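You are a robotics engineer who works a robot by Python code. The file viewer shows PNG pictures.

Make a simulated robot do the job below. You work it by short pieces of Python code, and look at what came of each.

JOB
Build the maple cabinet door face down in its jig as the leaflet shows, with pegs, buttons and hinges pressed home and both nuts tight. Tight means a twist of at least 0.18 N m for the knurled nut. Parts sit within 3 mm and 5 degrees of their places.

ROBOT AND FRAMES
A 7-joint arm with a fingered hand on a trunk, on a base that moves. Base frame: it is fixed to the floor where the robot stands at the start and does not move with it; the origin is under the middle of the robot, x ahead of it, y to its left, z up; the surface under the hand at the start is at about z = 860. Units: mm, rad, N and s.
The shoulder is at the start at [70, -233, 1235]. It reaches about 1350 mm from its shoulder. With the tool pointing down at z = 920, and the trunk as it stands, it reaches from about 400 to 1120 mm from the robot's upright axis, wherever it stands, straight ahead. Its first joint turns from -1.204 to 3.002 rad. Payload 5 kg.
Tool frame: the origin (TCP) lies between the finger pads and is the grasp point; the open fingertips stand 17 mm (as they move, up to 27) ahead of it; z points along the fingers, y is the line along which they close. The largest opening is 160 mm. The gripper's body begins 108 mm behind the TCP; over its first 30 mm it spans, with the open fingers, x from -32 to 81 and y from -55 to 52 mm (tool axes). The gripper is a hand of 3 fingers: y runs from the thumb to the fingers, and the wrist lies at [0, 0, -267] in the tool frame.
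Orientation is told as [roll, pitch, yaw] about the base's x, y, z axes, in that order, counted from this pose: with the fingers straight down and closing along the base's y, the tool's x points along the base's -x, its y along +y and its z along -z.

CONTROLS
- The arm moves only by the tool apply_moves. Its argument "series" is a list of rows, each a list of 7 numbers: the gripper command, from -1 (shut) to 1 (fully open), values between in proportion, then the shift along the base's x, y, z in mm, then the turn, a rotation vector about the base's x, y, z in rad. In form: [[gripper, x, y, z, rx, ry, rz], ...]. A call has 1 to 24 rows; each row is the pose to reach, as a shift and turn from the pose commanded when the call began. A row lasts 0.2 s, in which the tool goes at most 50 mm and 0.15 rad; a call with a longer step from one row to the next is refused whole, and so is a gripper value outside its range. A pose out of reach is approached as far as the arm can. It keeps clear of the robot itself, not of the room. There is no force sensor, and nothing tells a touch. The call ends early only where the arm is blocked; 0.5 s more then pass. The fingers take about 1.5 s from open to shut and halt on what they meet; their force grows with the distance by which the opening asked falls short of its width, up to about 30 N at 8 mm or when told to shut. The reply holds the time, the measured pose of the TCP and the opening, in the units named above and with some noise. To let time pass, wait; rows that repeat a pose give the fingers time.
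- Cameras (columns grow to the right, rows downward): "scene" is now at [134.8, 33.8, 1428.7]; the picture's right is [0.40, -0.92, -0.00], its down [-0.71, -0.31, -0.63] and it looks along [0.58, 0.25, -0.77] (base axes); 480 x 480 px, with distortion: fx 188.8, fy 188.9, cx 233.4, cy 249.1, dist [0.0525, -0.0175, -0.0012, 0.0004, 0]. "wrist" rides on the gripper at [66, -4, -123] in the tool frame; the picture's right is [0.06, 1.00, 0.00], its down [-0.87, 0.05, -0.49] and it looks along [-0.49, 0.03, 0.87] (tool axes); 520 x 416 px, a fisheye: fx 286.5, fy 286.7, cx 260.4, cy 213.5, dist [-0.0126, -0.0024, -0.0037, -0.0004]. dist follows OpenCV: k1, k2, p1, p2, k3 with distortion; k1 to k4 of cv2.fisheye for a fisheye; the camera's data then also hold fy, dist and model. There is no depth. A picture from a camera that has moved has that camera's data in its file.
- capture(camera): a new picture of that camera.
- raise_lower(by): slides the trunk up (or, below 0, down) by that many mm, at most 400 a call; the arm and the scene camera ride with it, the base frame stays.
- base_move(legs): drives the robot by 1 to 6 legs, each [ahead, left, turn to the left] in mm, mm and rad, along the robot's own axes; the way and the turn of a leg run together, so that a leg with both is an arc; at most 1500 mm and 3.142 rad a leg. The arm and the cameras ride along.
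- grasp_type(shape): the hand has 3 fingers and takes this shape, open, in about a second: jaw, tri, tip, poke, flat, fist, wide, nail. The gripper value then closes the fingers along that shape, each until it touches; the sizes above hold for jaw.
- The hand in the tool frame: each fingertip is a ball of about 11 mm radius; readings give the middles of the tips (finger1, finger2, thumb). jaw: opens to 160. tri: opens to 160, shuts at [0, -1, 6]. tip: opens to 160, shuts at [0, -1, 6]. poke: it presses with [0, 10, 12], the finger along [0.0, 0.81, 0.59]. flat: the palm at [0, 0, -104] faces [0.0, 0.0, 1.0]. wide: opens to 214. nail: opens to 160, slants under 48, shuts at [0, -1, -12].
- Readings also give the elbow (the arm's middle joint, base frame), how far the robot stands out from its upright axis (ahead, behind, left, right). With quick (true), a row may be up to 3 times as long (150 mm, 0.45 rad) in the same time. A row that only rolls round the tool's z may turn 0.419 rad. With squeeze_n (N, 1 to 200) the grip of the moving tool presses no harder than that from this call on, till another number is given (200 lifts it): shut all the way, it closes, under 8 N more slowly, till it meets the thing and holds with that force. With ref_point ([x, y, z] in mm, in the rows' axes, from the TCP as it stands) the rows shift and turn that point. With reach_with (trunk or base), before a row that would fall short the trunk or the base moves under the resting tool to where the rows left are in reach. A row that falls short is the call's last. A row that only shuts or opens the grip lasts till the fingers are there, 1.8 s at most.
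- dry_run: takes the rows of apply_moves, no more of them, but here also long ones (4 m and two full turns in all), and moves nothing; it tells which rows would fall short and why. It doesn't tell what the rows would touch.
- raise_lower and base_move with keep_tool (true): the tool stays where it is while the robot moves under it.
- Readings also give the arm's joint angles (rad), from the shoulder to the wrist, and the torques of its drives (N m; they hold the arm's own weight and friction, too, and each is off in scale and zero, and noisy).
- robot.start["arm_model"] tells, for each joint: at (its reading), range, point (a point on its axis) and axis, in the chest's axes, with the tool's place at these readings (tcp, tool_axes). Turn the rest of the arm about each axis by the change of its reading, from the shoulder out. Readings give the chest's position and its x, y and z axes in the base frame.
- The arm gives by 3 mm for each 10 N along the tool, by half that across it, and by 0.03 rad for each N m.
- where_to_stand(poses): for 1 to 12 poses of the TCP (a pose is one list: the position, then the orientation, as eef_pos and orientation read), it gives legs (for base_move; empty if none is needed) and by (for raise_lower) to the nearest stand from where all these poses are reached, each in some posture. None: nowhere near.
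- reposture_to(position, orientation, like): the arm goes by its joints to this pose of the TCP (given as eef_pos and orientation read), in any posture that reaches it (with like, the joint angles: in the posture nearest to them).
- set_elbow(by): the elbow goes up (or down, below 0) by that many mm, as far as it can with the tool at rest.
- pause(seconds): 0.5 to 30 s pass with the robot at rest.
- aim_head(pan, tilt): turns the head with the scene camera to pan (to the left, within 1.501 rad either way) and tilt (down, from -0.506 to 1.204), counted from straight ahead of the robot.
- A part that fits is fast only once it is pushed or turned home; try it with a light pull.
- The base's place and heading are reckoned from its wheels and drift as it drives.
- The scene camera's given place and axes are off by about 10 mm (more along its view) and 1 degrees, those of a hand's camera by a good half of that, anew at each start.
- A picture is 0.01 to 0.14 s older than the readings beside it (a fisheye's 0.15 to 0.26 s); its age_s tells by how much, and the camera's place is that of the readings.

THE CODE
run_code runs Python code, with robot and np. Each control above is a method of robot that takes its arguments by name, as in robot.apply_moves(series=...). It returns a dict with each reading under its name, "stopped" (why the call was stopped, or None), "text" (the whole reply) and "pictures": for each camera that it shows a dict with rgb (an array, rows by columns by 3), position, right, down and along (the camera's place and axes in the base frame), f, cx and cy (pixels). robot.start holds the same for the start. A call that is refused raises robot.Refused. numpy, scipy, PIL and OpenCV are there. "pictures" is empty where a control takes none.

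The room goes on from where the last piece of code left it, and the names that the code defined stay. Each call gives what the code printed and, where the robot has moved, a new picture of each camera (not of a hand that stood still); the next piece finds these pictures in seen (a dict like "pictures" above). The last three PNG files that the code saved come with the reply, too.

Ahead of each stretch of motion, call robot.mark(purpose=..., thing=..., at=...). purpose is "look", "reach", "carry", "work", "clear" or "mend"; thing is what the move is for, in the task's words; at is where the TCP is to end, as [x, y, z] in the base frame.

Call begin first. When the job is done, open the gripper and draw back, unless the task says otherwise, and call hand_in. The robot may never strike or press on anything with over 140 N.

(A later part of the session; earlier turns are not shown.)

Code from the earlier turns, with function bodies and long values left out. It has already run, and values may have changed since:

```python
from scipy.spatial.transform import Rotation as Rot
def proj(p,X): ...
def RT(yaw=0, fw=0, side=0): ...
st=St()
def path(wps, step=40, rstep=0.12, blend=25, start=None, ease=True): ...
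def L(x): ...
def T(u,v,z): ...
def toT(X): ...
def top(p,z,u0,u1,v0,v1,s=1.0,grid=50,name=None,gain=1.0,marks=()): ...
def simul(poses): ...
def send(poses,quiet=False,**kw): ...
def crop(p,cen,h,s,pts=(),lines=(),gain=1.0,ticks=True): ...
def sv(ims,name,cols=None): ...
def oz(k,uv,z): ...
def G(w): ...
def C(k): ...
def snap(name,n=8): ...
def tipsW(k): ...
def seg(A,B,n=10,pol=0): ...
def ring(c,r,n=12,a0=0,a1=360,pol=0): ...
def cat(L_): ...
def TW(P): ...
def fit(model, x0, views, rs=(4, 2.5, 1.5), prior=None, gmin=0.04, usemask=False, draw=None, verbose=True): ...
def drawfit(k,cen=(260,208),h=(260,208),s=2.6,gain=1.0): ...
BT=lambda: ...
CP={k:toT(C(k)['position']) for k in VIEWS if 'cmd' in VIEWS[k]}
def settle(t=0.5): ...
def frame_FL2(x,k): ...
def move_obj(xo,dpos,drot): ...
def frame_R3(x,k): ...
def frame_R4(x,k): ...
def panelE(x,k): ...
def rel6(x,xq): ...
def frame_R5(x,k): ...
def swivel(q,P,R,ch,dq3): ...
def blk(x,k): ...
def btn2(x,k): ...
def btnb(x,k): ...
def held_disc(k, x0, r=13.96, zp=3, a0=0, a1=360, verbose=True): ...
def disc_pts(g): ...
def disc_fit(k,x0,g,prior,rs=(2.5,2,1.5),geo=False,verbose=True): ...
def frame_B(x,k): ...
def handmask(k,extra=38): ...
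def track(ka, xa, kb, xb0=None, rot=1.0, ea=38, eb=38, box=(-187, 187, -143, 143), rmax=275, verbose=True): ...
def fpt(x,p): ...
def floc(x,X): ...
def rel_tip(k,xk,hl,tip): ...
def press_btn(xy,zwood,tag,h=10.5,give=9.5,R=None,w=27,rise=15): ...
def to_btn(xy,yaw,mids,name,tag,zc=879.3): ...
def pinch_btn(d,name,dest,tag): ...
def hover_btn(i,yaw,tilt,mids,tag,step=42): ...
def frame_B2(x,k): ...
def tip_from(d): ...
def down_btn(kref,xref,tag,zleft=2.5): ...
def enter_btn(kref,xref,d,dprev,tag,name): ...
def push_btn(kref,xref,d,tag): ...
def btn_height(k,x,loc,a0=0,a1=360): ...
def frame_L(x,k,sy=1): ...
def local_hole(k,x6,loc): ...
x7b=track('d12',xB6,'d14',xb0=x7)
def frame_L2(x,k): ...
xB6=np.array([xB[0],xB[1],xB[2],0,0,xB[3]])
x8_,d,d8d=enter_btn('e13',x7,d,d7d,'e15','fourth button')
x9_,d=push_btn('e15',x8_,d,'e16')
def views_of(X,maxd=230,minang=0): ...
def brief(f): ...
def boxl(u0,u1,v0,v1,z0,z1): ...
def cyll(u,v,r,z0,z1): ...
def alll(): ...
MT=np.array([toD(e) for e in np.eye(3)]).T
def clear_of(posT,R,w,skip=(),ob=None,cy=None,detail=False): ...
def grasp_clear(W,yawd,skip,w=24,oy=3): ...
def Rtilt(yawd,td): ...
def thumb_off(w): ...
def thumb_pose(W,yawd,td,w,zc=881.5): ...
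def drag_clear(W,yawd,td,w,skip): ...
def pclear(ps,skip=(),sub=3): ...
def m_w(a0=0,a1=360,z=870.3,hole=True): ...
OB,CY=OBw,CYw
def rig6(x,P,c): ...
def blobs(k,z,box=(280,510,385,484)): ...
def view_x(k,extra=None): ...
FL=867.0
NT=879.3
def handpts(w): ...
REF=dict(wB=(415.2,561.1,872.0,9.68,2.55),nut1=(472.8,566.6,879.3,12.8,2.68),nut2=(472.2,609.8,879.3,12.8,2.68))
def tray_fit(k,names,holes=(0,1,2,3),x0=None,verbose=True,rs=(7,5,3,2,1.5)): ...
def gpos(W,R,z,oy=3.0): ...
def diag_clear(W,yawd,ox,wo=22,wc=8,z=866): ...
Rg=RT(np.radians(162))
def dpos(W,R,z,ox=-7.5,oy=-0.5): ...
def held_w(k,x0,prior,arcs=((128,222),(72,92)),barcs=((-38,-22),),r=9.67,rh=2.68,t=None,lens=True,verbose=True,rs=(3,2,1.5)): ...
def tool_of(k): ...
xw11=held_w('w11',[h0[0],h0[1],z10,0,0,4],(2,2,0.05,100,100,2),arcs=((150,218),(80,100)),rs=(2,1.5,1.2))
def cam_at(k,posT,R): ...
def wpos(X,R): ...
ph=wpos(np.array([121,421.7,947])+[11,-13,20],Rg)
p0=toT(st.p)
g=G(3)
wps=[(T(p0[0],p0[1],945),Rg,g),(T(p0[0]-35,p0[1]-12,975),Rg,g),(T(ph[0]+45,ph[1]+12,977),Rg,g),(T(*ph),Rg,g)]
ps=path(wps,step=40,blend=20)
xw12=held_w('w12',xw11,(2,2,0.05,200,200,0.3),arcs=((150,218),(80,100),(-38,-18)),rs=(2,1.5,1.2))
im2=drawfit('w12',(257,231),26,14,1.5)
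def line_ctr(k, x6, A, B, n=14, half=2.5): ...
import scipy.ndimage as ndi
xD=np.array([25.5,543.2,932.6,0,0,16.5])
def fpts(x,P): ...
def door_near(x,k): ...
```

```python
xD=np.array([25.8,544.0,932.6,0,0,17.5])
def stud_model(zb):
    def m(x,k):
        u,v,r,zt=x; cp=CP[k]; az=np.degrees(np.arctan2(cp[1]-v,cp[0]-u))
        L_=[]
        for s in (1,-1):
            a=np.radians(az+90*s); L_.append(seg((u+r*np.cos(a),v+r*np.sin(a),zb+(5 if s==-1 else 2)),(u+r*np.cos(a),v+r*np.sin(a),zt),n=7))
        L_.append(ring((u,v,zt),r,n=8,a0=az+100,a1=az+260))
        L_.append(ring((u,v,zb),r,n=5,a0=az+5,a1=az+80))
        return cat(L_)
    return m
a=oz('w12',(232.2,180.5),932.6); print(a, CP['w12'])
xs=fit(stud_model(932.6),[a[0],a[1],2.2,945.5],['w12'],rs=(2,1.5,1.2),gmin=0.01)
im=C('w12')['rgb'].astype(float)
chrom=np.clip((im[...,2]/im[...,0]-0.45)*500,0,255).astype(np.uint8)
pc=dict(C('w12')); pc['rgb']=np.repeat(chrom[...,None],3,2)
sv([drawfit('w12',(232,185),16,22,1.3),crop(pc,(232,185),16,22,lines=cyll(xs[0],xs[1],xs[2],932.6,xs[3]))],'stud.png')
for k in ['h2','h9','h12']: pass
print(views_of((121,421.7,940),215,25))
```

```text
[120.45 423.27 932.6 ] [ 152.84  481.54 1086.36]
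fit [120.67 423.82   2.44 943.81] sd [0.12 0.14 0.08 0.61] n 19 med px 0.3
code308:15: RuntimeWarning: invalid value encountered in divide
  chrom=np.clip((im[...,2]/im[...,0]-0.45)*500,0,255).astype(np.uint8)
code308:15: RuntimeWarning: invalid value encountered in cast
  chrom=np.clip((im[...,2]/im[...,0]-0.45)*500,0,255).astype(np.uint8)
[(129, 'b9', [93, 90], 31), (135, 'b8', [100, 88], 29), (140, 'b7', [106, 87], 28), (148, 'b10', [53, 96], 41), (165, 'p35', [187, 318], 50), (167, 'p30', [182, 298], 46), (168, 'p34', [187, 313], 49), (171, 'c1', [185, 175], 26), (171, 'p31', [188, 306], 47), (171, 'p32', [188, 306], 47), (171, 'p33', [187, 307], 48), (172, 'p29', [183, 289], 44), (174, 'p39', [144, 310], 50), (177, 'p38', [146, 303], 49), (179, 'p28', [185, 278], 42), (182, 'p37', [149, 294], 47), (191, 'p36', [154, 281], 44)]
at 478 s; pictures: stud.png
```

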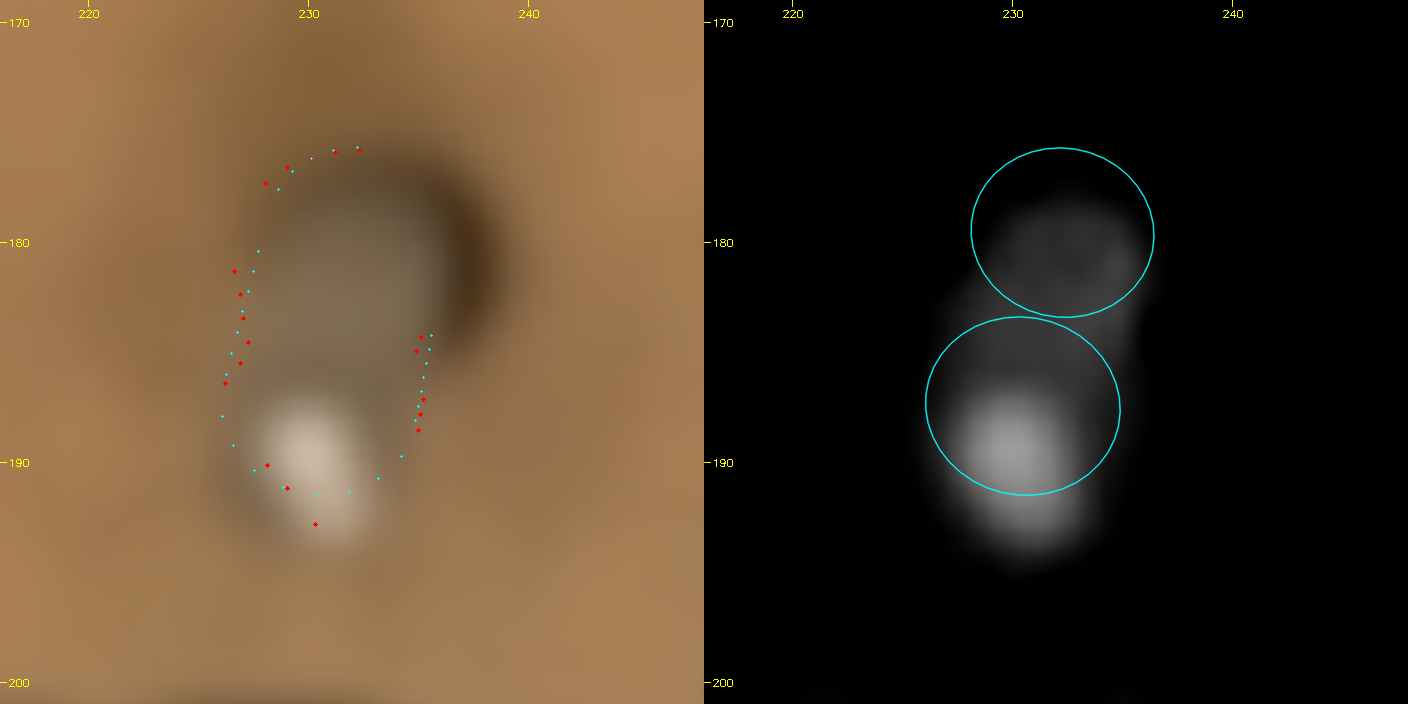

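```python
ims=[]
for k in ['b9','b10','p35','p30','c1','p39']:
    p=C(k); uv=proj(p,T(121,422,940)); print(k,toT(p['position']).round(1))
    ims.append(crop(p,uv,22,12,gain=1.2))
sv(ims,'stud2.png',cols=3)
```

```text
b9 [ 113.9  487.8 1050.7]
b10 [ 113.4  518.5 1051.8]
p35 [ 234.7  477.1 1046.6]
p30 [ 230.9  470.9 1055.5]
c1 [  73.3  364.7 1093.7]
p39 [ 250.6  454.4 1051. ]
at 478 s; pictures: stud2.png
```

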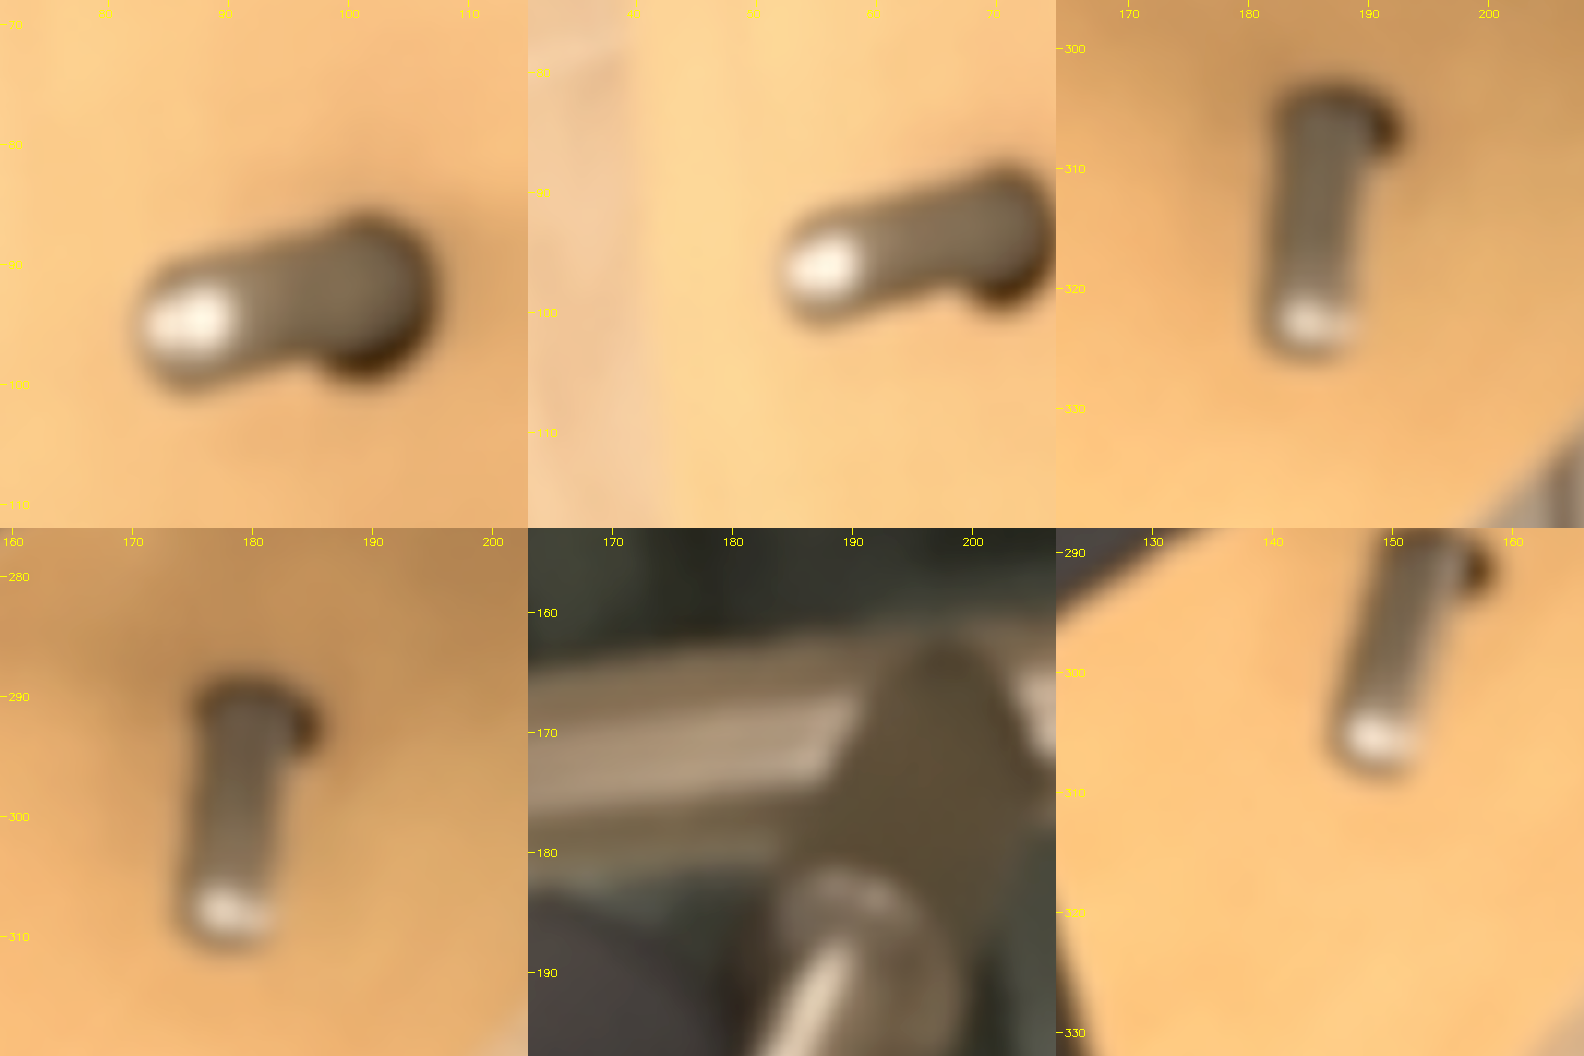

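```python
for k,pb,pt,zw in (('b9',(101.5,91.6),(87.2,95.3),932.1),('p35',(186.2,306.3),(184.9,322.6),932.6),('p30',(179.6,292),(177.8,307.6),932.6),('w12',(232.1,180.7),(230.4,189.9),932.6)):
    b=oz(k,pb,zw)
    zs=np.arange(940,953,0.1); e=[np.linalg.norm(proj(C(k),T(b[0],b[1],z))-pt) for z in zs]
    print(k,b.round(2),round(zs[np.argmin(e)]-zw,1),round(min(e),2))
```

```text
b9 [122.59 421.62 932.1 ] 12.7 0.14
p35 [122.16 423.33 932.6 ] 12.4 0.32
p30 [117.93 422.28 932.6 ] 12.7 0.34
w12 [120.36 423.16 932.6 ] 12.7 0.38
at 478 s; pictures: none, as the robot has not moved
```

```python
WH=np.array([-8.2,-0.3,1.0])
SR=floc(xD,np.array([120.4,423.1,932.6])); print(SR)
Xs=fpt(xD,SR+[0,0,15])
pt=wpos(Xs+[0,0,2.0],Rg); p0=toT(st.p); g=G(3)
rows=[(T(*(p0*0.45+pt*0.55+[0,0,1.5])),Rg,g),(T(*(pt+[0,0,2.5])),Rg,g),(T(*pt),Rg,g)]
send(rows)
settle(); snap('w13',12); CP['w13']=toT(C('w13')['position'])
x13=track('w12',xD,'w13',xb0=xD)
xw13=held_w('w13',xw12,(2,2,0.05,200,200,0.3),arcs=((150,218),(80,100),(-38,-18)),rs=(2,1.5,1.2),lens=False)
P0t,Rt=tool_of('w13'); tip=Rt.T@(fpt(x13,SR+[0,0,15])-P0t); print('tip in tool',tip,'rel',tip-WH)
Xs=fpt(x13,SR)
sv([crop(C('w13'),(255,222),(36,34),14,gain=1.5),crop(C('w13'),(255,222),(36,34),14,gain=1.5,lines=cyll(Xs[0],Xs[1],2.4,Xs[2],Xs[2]+12.6))],'w13.png')
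```

```text
[  92.47 -122.54    0.  ]
t 479.0 cmd [123.22 430.81 950.6 ] read-cmd [-1.  -0.3  0.9] fk-cmd [-3.2 -3.5 25.3] rot [-2.  2. -0.] w 4.0 elb 404.0 q [ 2.41  0.58 -2.05  2.19 -1.19  0.57 -1.7 ] tq [36.72, -7.23, 15.24, -7.54, 0.08, 0.01, 0.26]
w13 cam-cmd [-3.18 -1.47  1.8 ] read-cmd [-1.15 -0.05  1.  ] fk-cmd [-2.68 -3.63 25.51] tips [[14.6, 5.8, -13.6], [-14.9, 14.9, -11.1], [0.3, -17.0, -12.4]] w 4.0
track [ 26.44 543.61 932.93  -0.25   0.18  17.46] n 39830 med 0.55 rms 12.61
fit [ -7.88  -0.34  -3.61  -0.39 -24.81   4.11] sd [ 0.07  0.05  0.05 26.31 12.91  0.3 ] n 39 med px 0.13
tip in tool [-8.37  0.43  2.66] rel [-0.17  0.73  1.66]
at 479 s; pictures: scene, wrist
```

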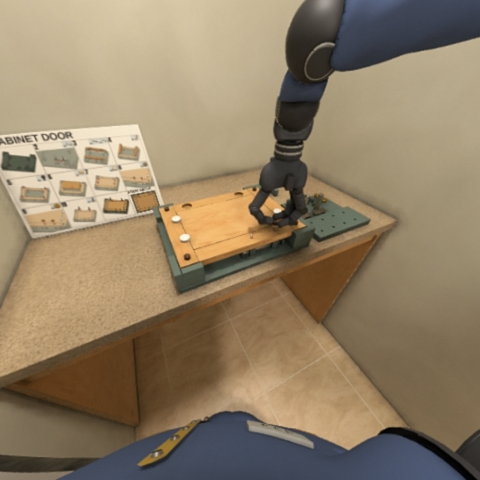

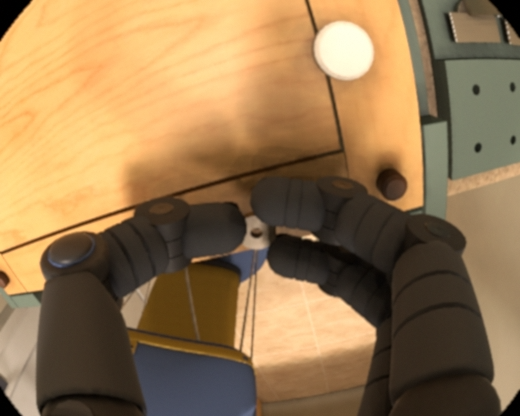

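View /workdir/runs/start0/w13.png

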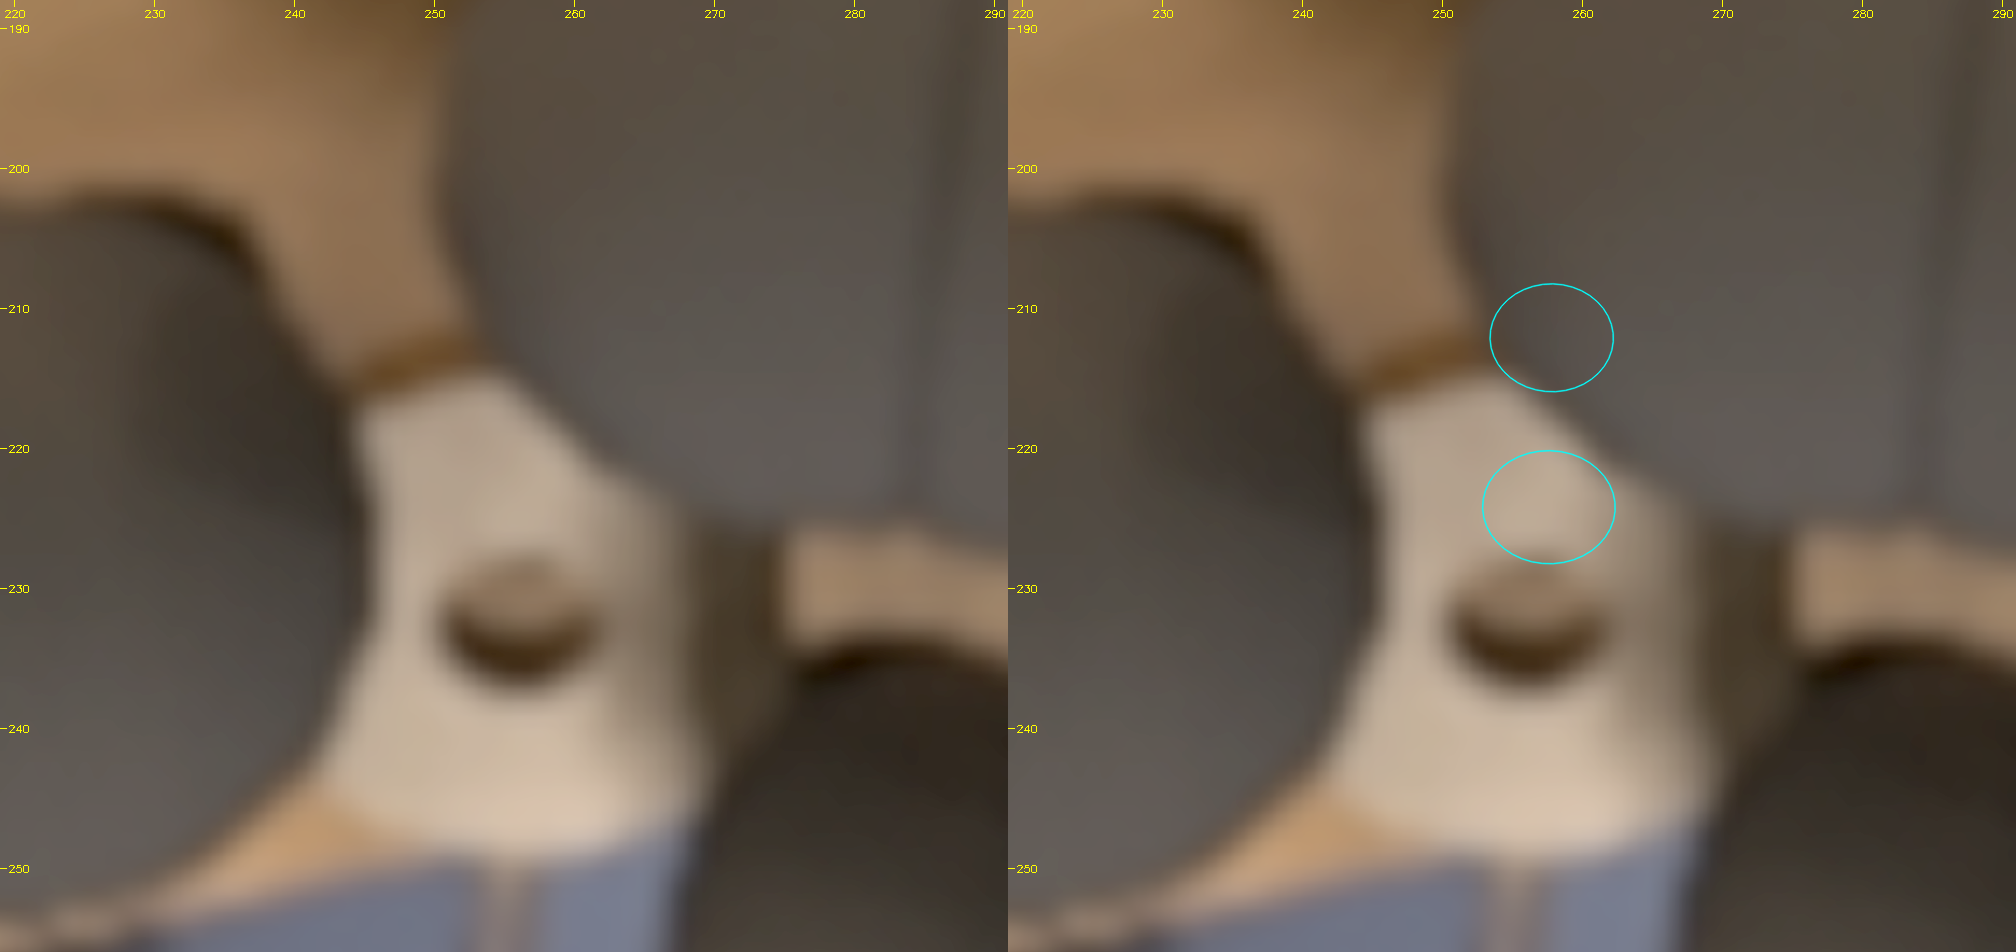

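```python
d=Rt@np.array([-0.17,0.73,0]); p0=toT(st.p); g=G(3)
send([(T(*(p0+d+[0,0,-z])),Rg,g) for z in (0.8,3.5,7)])
settle(); snap('w14',12); CP['w14']=toT(C('w14')['position'])
x14=track('w13',x13,'w14',xb0=x13)
xw14=held_w('w14',xw13,(2,2,0.05,200,200,0.3),arcs=((150,218),(80,100),(-38,-18)),rs=(2,1.5,1.2),lens=False)
P0t,Rt=tool_of('w14'); tip=Rt.T@(fpt(x14,SR+[0,0,15])-P0t); print('tip in tool',tip,'rel',tip-WH)
Xs=fpt(x14,SR)
sv([crop(C('w14'),(255,226),(34,32),13,gain=1.5),crop(C('w14'),(255,226),(34,32),13,gain=1.5,lines=cyll(Xs[0],Xs[1],2.4,Xs[2],Xs[2]+12.6))],'w14.png')
```

```text
t 480.5 cmd [123.86 430.42 943.6 ] read-cmd [-1.9  0.1  0.5] fk-cmd [-4.1 -2.1 26. ] rot [-1.  3. -0.] w 4.0 elb 402.0 q [ 2.4   0.58 -2.05  2.2  -1.18  0.56 -1.69] tq [37.76, -7.22, 15.29, -8.7, 0.21, -0.17, 0.15]
w14 cam-cmd [-3.68  2.08 -0.1 ] read-cmd [-1.63  0.49  0.8 ] fk-cmd [-3.49 -2.37 26.  ] tips [[14.6, 5.8, -13.6], [-14.9, 14.9, -11.1], [0.3, -17.0, -12.4]] w 3.8
track [ 26.63 542.94 933.03  -1.28  -0.55  16.98] n 38380 med 0.34 rms 13.47
fit [ -7.91  -0.46  -3.61 -14.81 -34.24   4.11] sd [ 0.07  0.05  0.05 26.76 11.26  0.3 ] n 40 med px 0.19
tip in tool [-8.83  0.03 -4.63] rel [-0.63  0.33 -5.63]
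at 481 s; pictures: scene, wrist, w14.png
```

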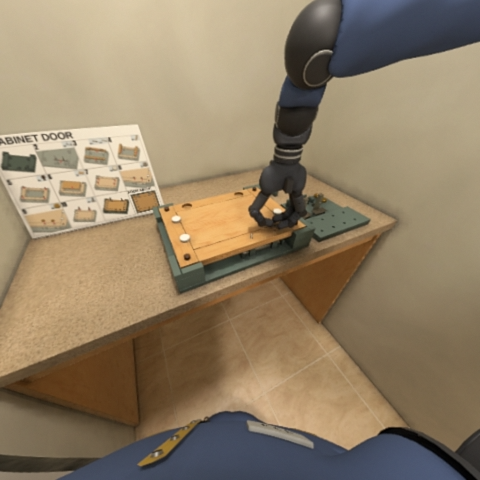

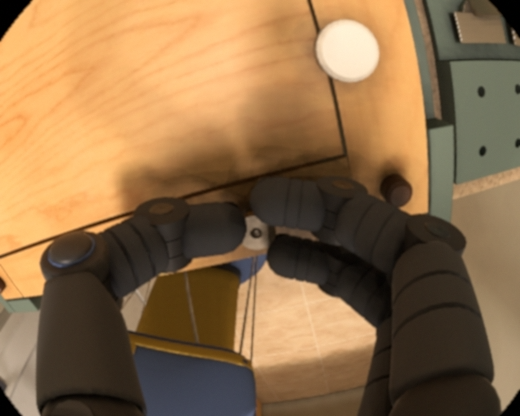

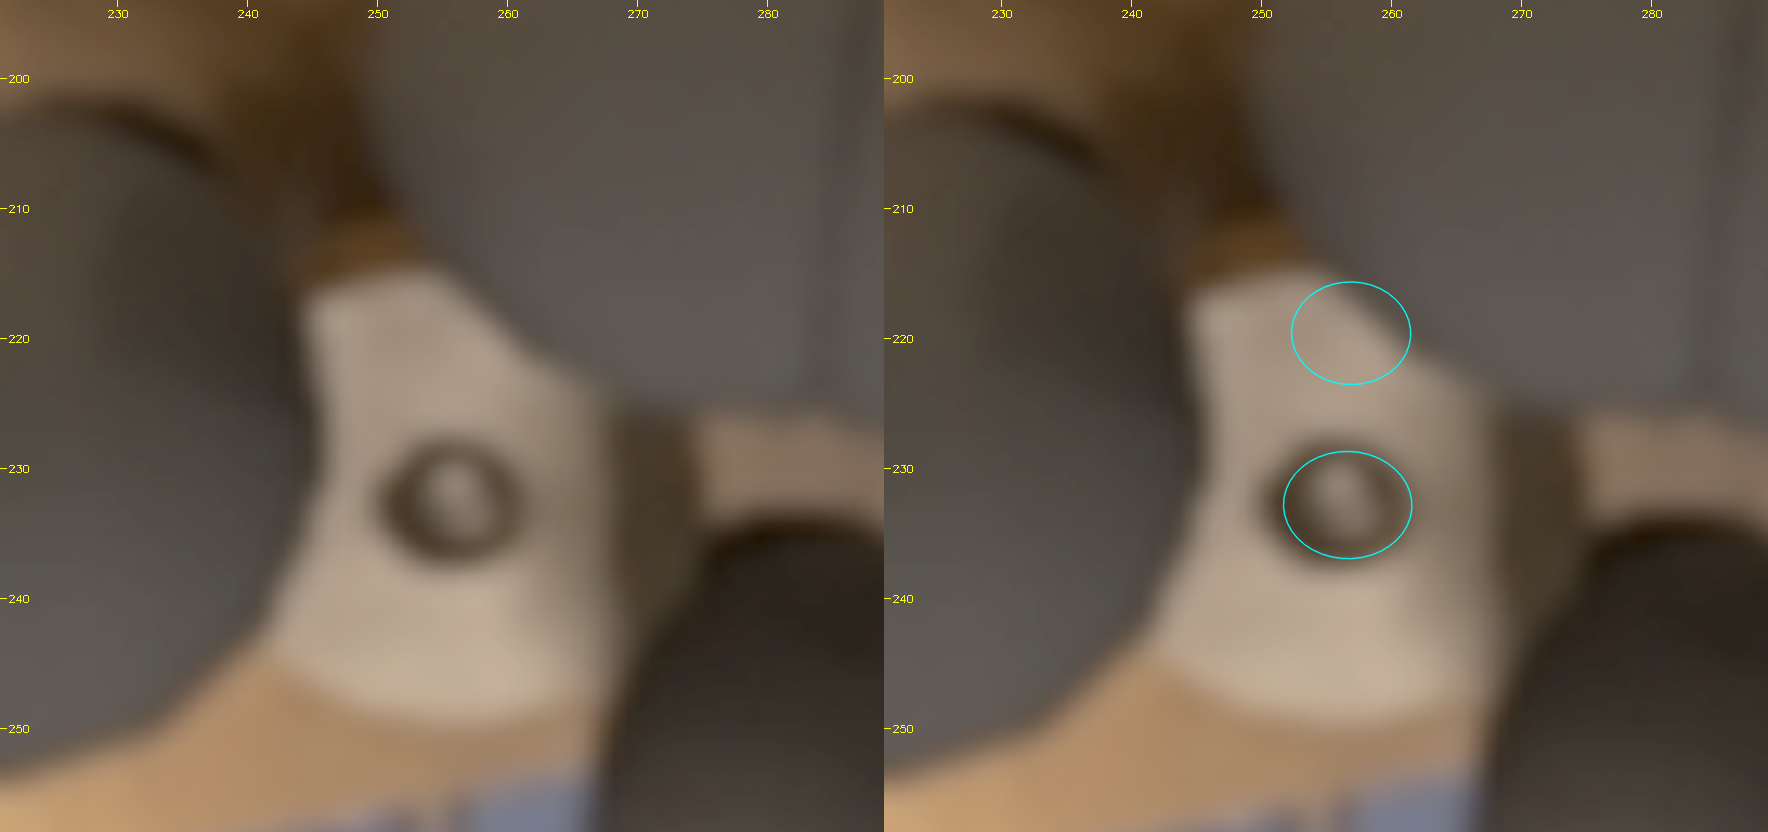

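View /workdir/runs/start0/w14.png

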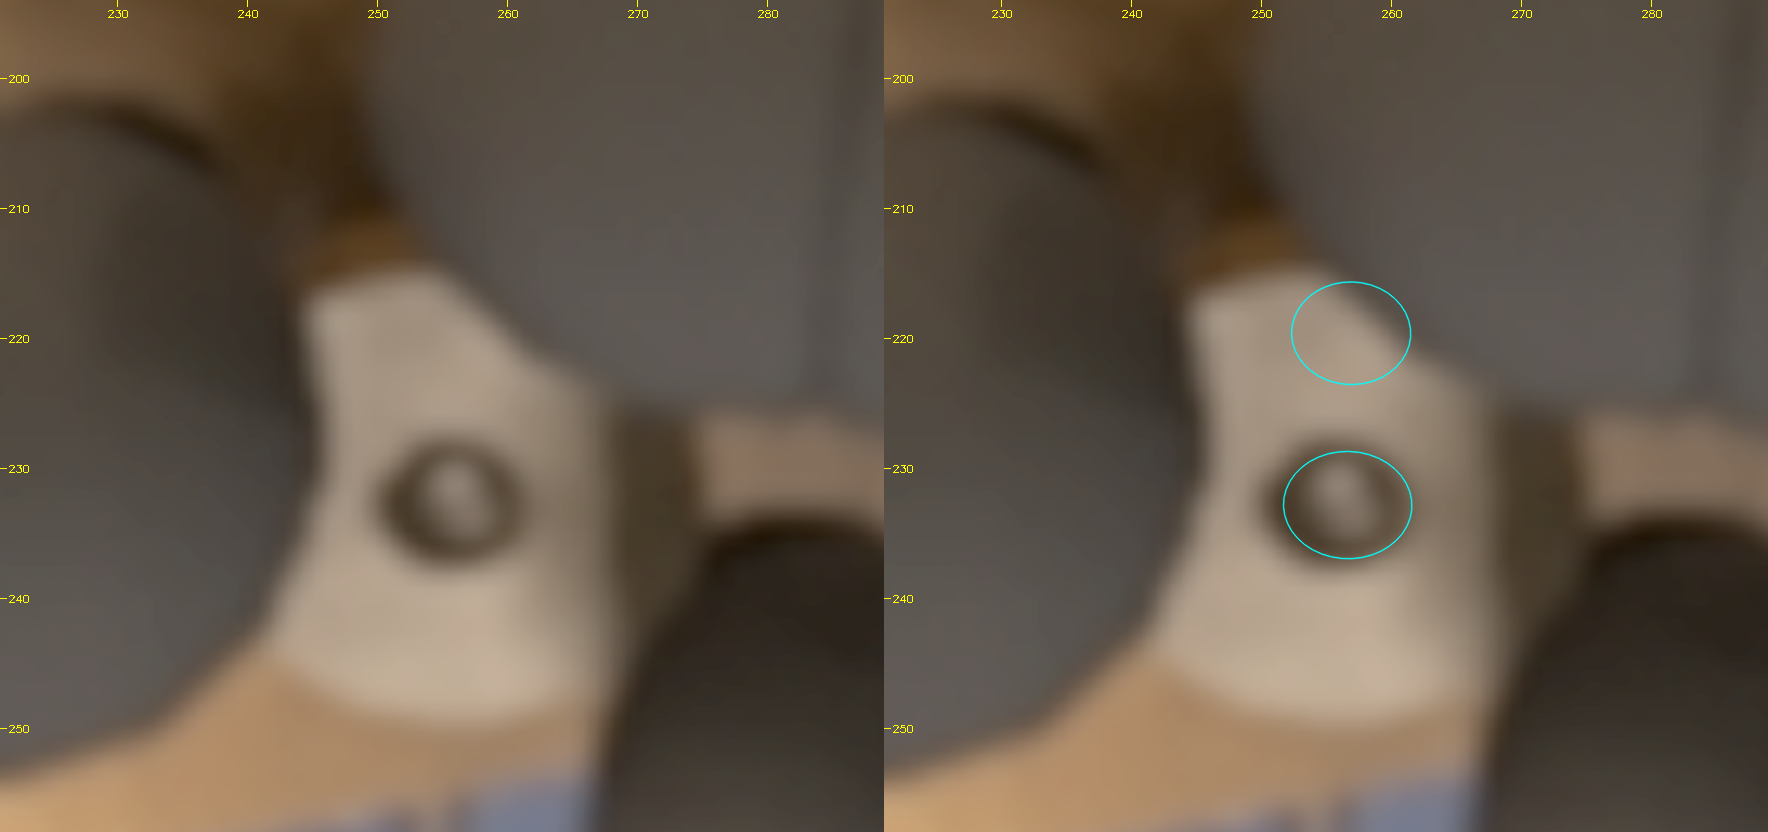

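```python
d=Rt@np.array([-0.3,0.3,0]); p0=toT(st.p); g=G(3)
p1=p0+d+[0,0,-9.0]
send([(T(*(p0+d+[0,0,-4.5])),Rg,g),(T(*p1),Rg,g)],quiet=True)
robot.mark(purpose='clear',thing='first washer',at=L(T(*(p1+[0,0,32]))))
send([(T(*p1),Rg,G(22))],quiet=True,squeeze_n=200)
send([(T(*(p1+[0,0,12])),Rg,G(24)),(T(*(p1+[0,0,32])),Rg,G(30))])
settle(); snap('w15',12); CP['w15']=toT(C('w15')['position'])
sv([crop(C('w15'),(255,205),(50,40),11,gain=1.3)],'w15.png')
x11_=tray_fit('w11',['nut2'],holes=(0,1,2,3,4,5),x0=(-0.5,0,-0.5,-6,0,0),verbose=False)
n=oz('w11',(232,156),NT+x11_[2]); xn=fit(m_w(z=NT+x11_[2]),[n[0],n[1],12.8,2.6],['w11'],rs=(3,2,1.5),verbose=False); print('nut1',xn[:2]-x11_[:2],x11_)
N1=xn[:2]-x11_[:2]
CY['nut1']=(N1[0],N1[1],13,FL,NT); REF['nut1']=(N1[0],N1[1])+REF['nut1'][2:]; CY.pop('wA',None)
```

```text
t 483.8 cmd [124.05 430.04 966.6 ] read-cmd [-0.7  1.9  0.7] fk-cmd [-2.4 -0.9 25.7] rot [ 1.  3. -0.] w 28.5 elb 400.0 q [ 2.42  0.58 -2.03  2.18 -1.21  0.59 -1.71] tq [37.08, -7.97, 15.42, -7.9, -0.16, 0.26, 0.26]
w15 cam-cmd [-2.41  0.12  0.25] read-cmd [-0.86  1.48  0.8 ] fk-cmd [-2.7  -0.91 25.57] tips [[14.5, 25.1, -12.3], [-14.6, 25.9, -12.0], [0.3, -26.5, -12.1]] w 28.5
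nut1 [470.26 568.73] [-0.76 -0.17 -1.11 -7.67  1.48  2.37]
at 484 s; pictures: scene, wrist, w15.png
```

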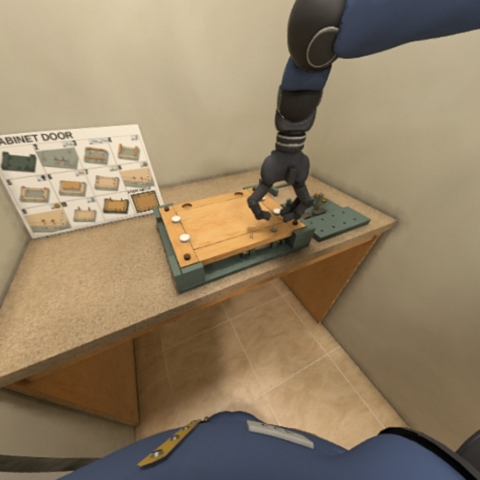

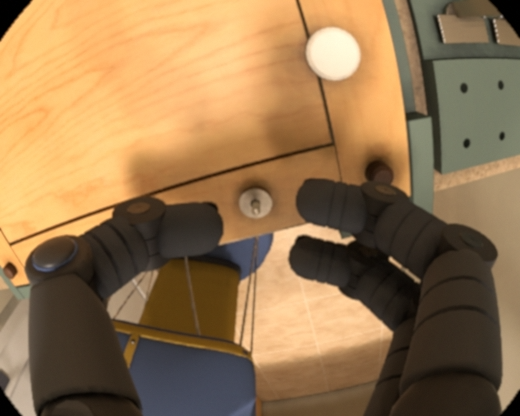

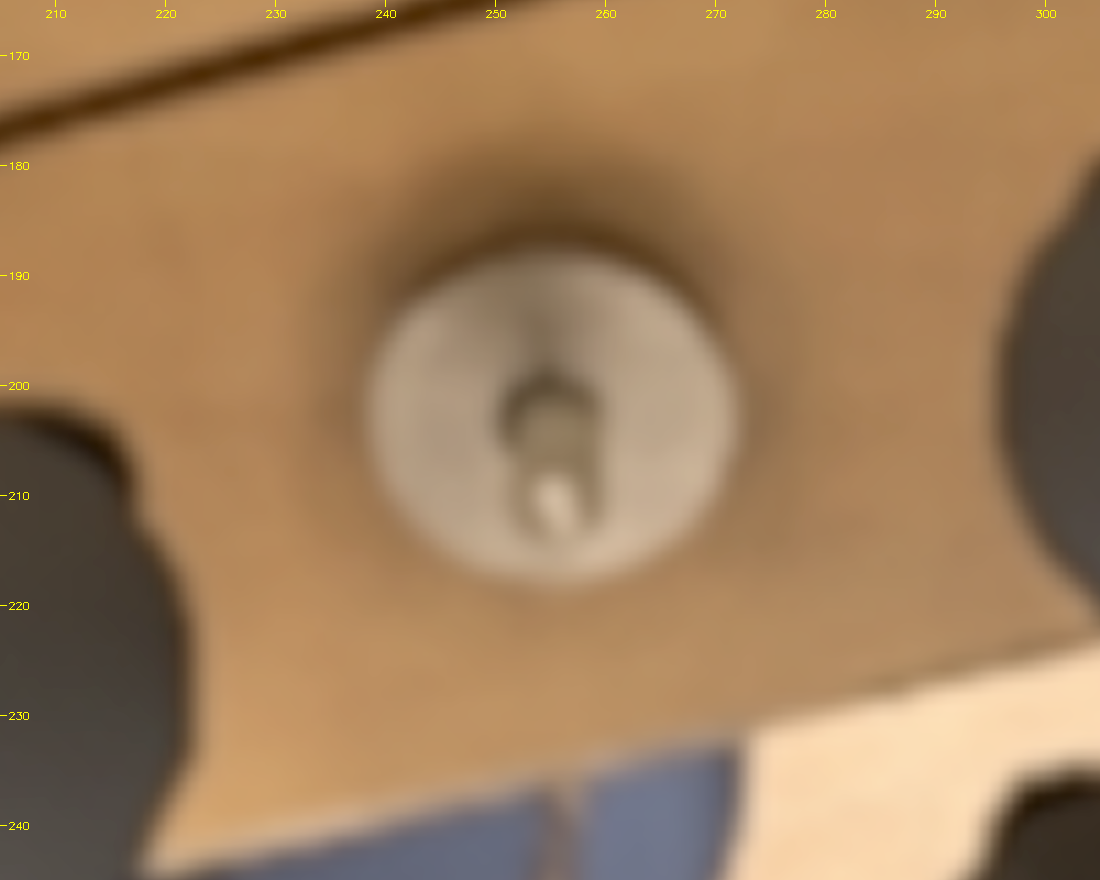

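```python
ims=[]
for k,xx in (('w4',(-2.29,1.03,-0.9)),('w9',(-0.4,0.3,-0.4)),('w1',(0.6,0.3,1.4))):
    ims.append(top(C(k),FL+xx[2],370,450,510,620,s=7,grid=10,gain=1.5))
sv(ims,'tt.png')
def handpts2(w,wa=None):
    P,Rr,lab=handpts(w)
    if wa is not None:
        P2,_,_=handpts(wa); P=P.copy(); P[:21]=P2[:21]
    return P,Rr,lab
def clear2(posT,R,w,wa=None,skip=()):
    global handpts
    old=handpts; P=handpts2(w,wa); handpts=lambda w:P
    try: return clear_of(posT,R,w,skip)
    finally: handpts=old
def diag_clear(W,yawd,ox=-8,z=867.5):
    R=RT(np.radians(yawd)); pos=np.array([W[0],W[1],z])-(MT@R@np.array([ox,0,0]))
    return min(clear_of(pos,R,21,('wB',)),clear2(pos,R,9,-9,('wB',)))
res=[]
for u in range(415,486,3):
    for v in range(515,565,2):
        for y in range(130,200,4):
            c=diag_clear((u,v),y)
            if c[0]>1.5: res.append((round(c[0],1),u,v,y,c[1],c[2]))
print(sorted(res,reverse=True)[:8])
for th in (1.5,3,4,5): print(th,sorted([r for r in res if r[0]>th],key=lambda r:np.hypot(r[1]-415,r[2]-561))[:4])
```

```text
[(np.float64(8.5), 484, 521, 162, 'nut1', 'th0'), (np.float64(8.0), 478, 523, 162, 'arm2', 'th1'), (np.float64(7.6), 481, 521, 162, 'arm2', 'th1'), (np.float64(7.5), 481, 523, 162, 'nut1', 'th0'), (np.float64(7.3), 484, 519, 162, 'block', 'fb0'), (np.float64(7.0), 475, 523, 162, 'arm2', 'th1'), (np.float64(6.8), 478, 523, 158, 'nut1', 'th0'), (np.float64(6.6), 484, 523, 162, 'nut1', 'th0')]
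1.5 [(np.float64(2.1), 424, 535, 158, 'nut1', 'fa0'), (np.float64(1.6), 421, 533, 162, 'plate2', 'fb0'), (np.float64(3.8), 424, 533, 158, 'plate2', 'fb0'), (np.float64(2.1), 424, 533, 162, 'nut1', 'fa0')]
3 [(np.float64(3.8), 424, 533, 158, 'plate2', 'fb0'), (np.float64(3.4), 424, 531, 158, 'arm2', 'th0'), (np.float64(4.4), 427, 531, 158, 'arm2', 'th0'), (np.float64(3.4), 430, 531, 158, 'nut1', 'fa0')]
4 [(np.float64(4.4), 427, 531, 158, 'arm2', 'th0'), (np.float64(4.2), 427, 529, 154, 'arm2', 'th0'), (np.float64(4.3), 430, 529, 154, 'side1', 'th1'), (np.float64(4.3), 433, 529, 154, 'side1', 'th1')]
5 [(np.float64(5.9), 436, 527, 154, 'nut1', 'fa0'), (np.float64(5.3), 439, 525, 154, 'arm2', 'th0'), (np.float64(5.1), 442, 525, 154, 'nut1', 'fa0'), (np.float64(5.3), 469, 525, 154, 'block', 'fb0')]
at 484 s; pictures: tt.png
```

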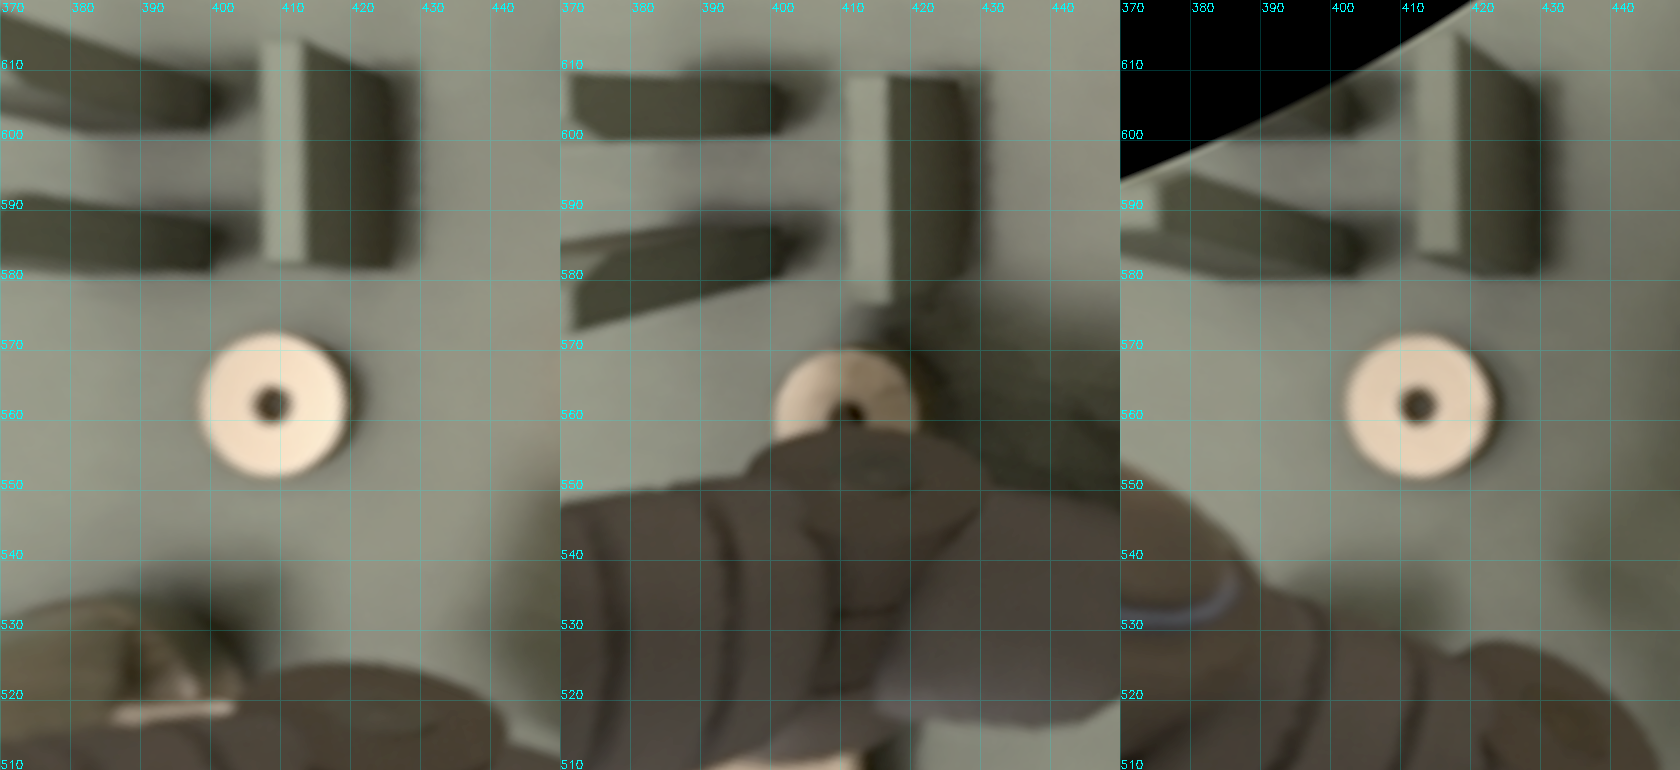

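```python
OB['side1']=(379,402,580,586.5,FL,896); OB['side2']=(379,402,601,608,FL,896); OB['stop']=(422,428,580,609,FL,888)
def dclr(W,y,td=8,w=45):
    pos,R=thumb_pose(W,y,td,w,883.5); return clear_of(pos,R,w,('wB',))
for E in ((440,526),(446,526),(452,526),(474,524)):
    print('end',E,max([(round(diag_clear(E,y)[0],1),y)+diag_clear(E,y)[1:] for y in range(140,175,2)]))
    for t in (0,0.2,0.4,0.6,0.8,1):
        W=np.array([415.2,561.1])*(1-t)+np.array(E)*t
        b=max([(round(dclr(W,y)[0],1),y)+dclr(W,y)[1:] for y in range(130,195,3)]); print('  ',W.round(0),b)
```

```text
end (440, 526) (np.float64(5.1), 152, 'block', 'fb0')
   [415. 561.] (np.float64(2.5), 187, 'nut1', 'fa0')
   [420. 554.] (np.float64(4.6), 169, 'nut1', 'fa0')
   [425. 547.] (np.float64(8.7), 163, 'arm2', 'th0')
   [430. 540.] (np.float64(5.9), 154, 'block', 'fb0')
   [435. 533.] (np.float64(1.3), 154, 'block', 'fb0')
   [440. 526.] (np.float64(-0.2), 148, 'block', 'fb0')
end (446, 526) (np.float64(3.3), 150, 'nut1', 'fa0')
   [415. 561.] (np.float64(2.5), 187, 'nut1', 'fa0')
   [421. 554.] (np.float64(5.2), 169, 'nut1', 'fa0')
   [428. 547.] (np.float64(9.1), 163, 'side1', 'th1')
   [434. 540.] (np.float64(6.8), 157, 'arm2', 'th1')
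   [440. 533.] (np.float64(1.9), 157, 'arm2', 'th2')
   [446. 526.] (np.float64(-0.2), 151, 'block', 'fb0')
end (452, 526) (np.float64(2.9), 148, 'nut1', 'fa0')
   [415. 561.] (np.float64(2.5), 187, 'nut1', 'fa0')
   [423. 554.] (np.float64(5.9), 169, 'nut1', 'fa0')
   [430. 547.] (np.float64(9.1), 163, 'side1', 'th1')
   [437. 540.] (np.float64(8.0), 157, 'arm2', 'th1')
   [445. 533.] (np.float64(2.4), 157, 'arm2', 'th2')
   [452. 526.] (np.float64(-0.2), 154, 'block', 'fb0')
end (474, 524) (np.float64(7.1), 158, 'block', 'fb0')
   [415. 561.] (np.float64(2.5), 187, 'nut1', 'fa0')
   [427. 554.] (np.float64(7.6), 172, 'nut1', 'fa0')
   [439. 546.] (np.float64(9.9), 163, 'side1', 'th1')
   [450. 539.] (np.float64(7.7), 160, 'arm2', 'th2')
   [462. 531.] (np.float64(5.7), 160, 'arm2', 'th1')
   [474. 524.] (np.float64(12.2), 157, 'arm2', 'th1')
at 484 s; pictures: none, as the robot has not moved
```

```python
posH,RH=thumb_pose((414.5,561),181,9.5,44,909)
p0=toT(st.p)
wps=[(T(p0[0]+50,p0[1]+20,982),Rtilt(165,2),G(34)),(T(posH[0]-25,posH[1]-8,982),RH,G(44)),(T(posH[0],posH[1],955),RH,G(44)),(T(*posH),RH,G(44))]
ps=path(wps,step=44,rstep=0.14,blend=20)
print(len(ps),simul(ps),pclear(ps,('wB',)))
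robot.mark(purpose='reach',thing='second washer',at=L(T(*thumb_pose((414.5,561),181,9.5,44,881.3)[0])))
send(ps)
settle(); snap('v1',10); CP['v1']=toT(C('v1')['position'])
print(tipsW('v1'))
x6=tray_fit('v1',['nut1','nut2'],holes=(0,1),x0=(-1,0,0,-6,0,0))
sv([drawfit('v1',(260,208),(260,208),2.4,1.2)],'v1.png')
```

```text
11 (array([ 2.31,  0.58, -2.42,  1.62, -1.24,  0.43, -2.72]), np.float64(423.9522362686177), np.float64(0.0039123008202922435)) (np.float64(11.9), 'side1', 'th0', 10)
t 487.0 cmd [449.83 561.62 901.43] read-cmd [-1.9  0.5  2.5] fk-cmd [-4.5 -3.  28.9] rot [-5.  3. -1.] w 42.1 elb 420.0 q [ 2.32  0.57 -2.42  1.63 -1.24  0.44 -2.71] tq [48.36, -11.5, 16.28, -8.07, -0.21, -0.17, 0.22]
v1 cam-cmd [-2.52  1.13  1.58] read-cmd [-1.83  0.61  2.47] fk-cmd [-4.76 -2.38 28.89] tips [[14.8, 31.8, -11.1], [-15.7, 32.1, -11.0], [0.0, -34.3, -13.9]] w 42.1
[[479.15 576.97 917.5 ]
 [479.99 546.48 917.53]
 [413.73 561.01 909.59]]
fit [-0.58 -0.08 -2.05 -5.93  2.18 -0.4 ] sd [0.09 0.08 0.18 1.84 7.25 0.82] n 82 med px 0.23
at 487 s; pictures: scene, wrist, v1.png
```

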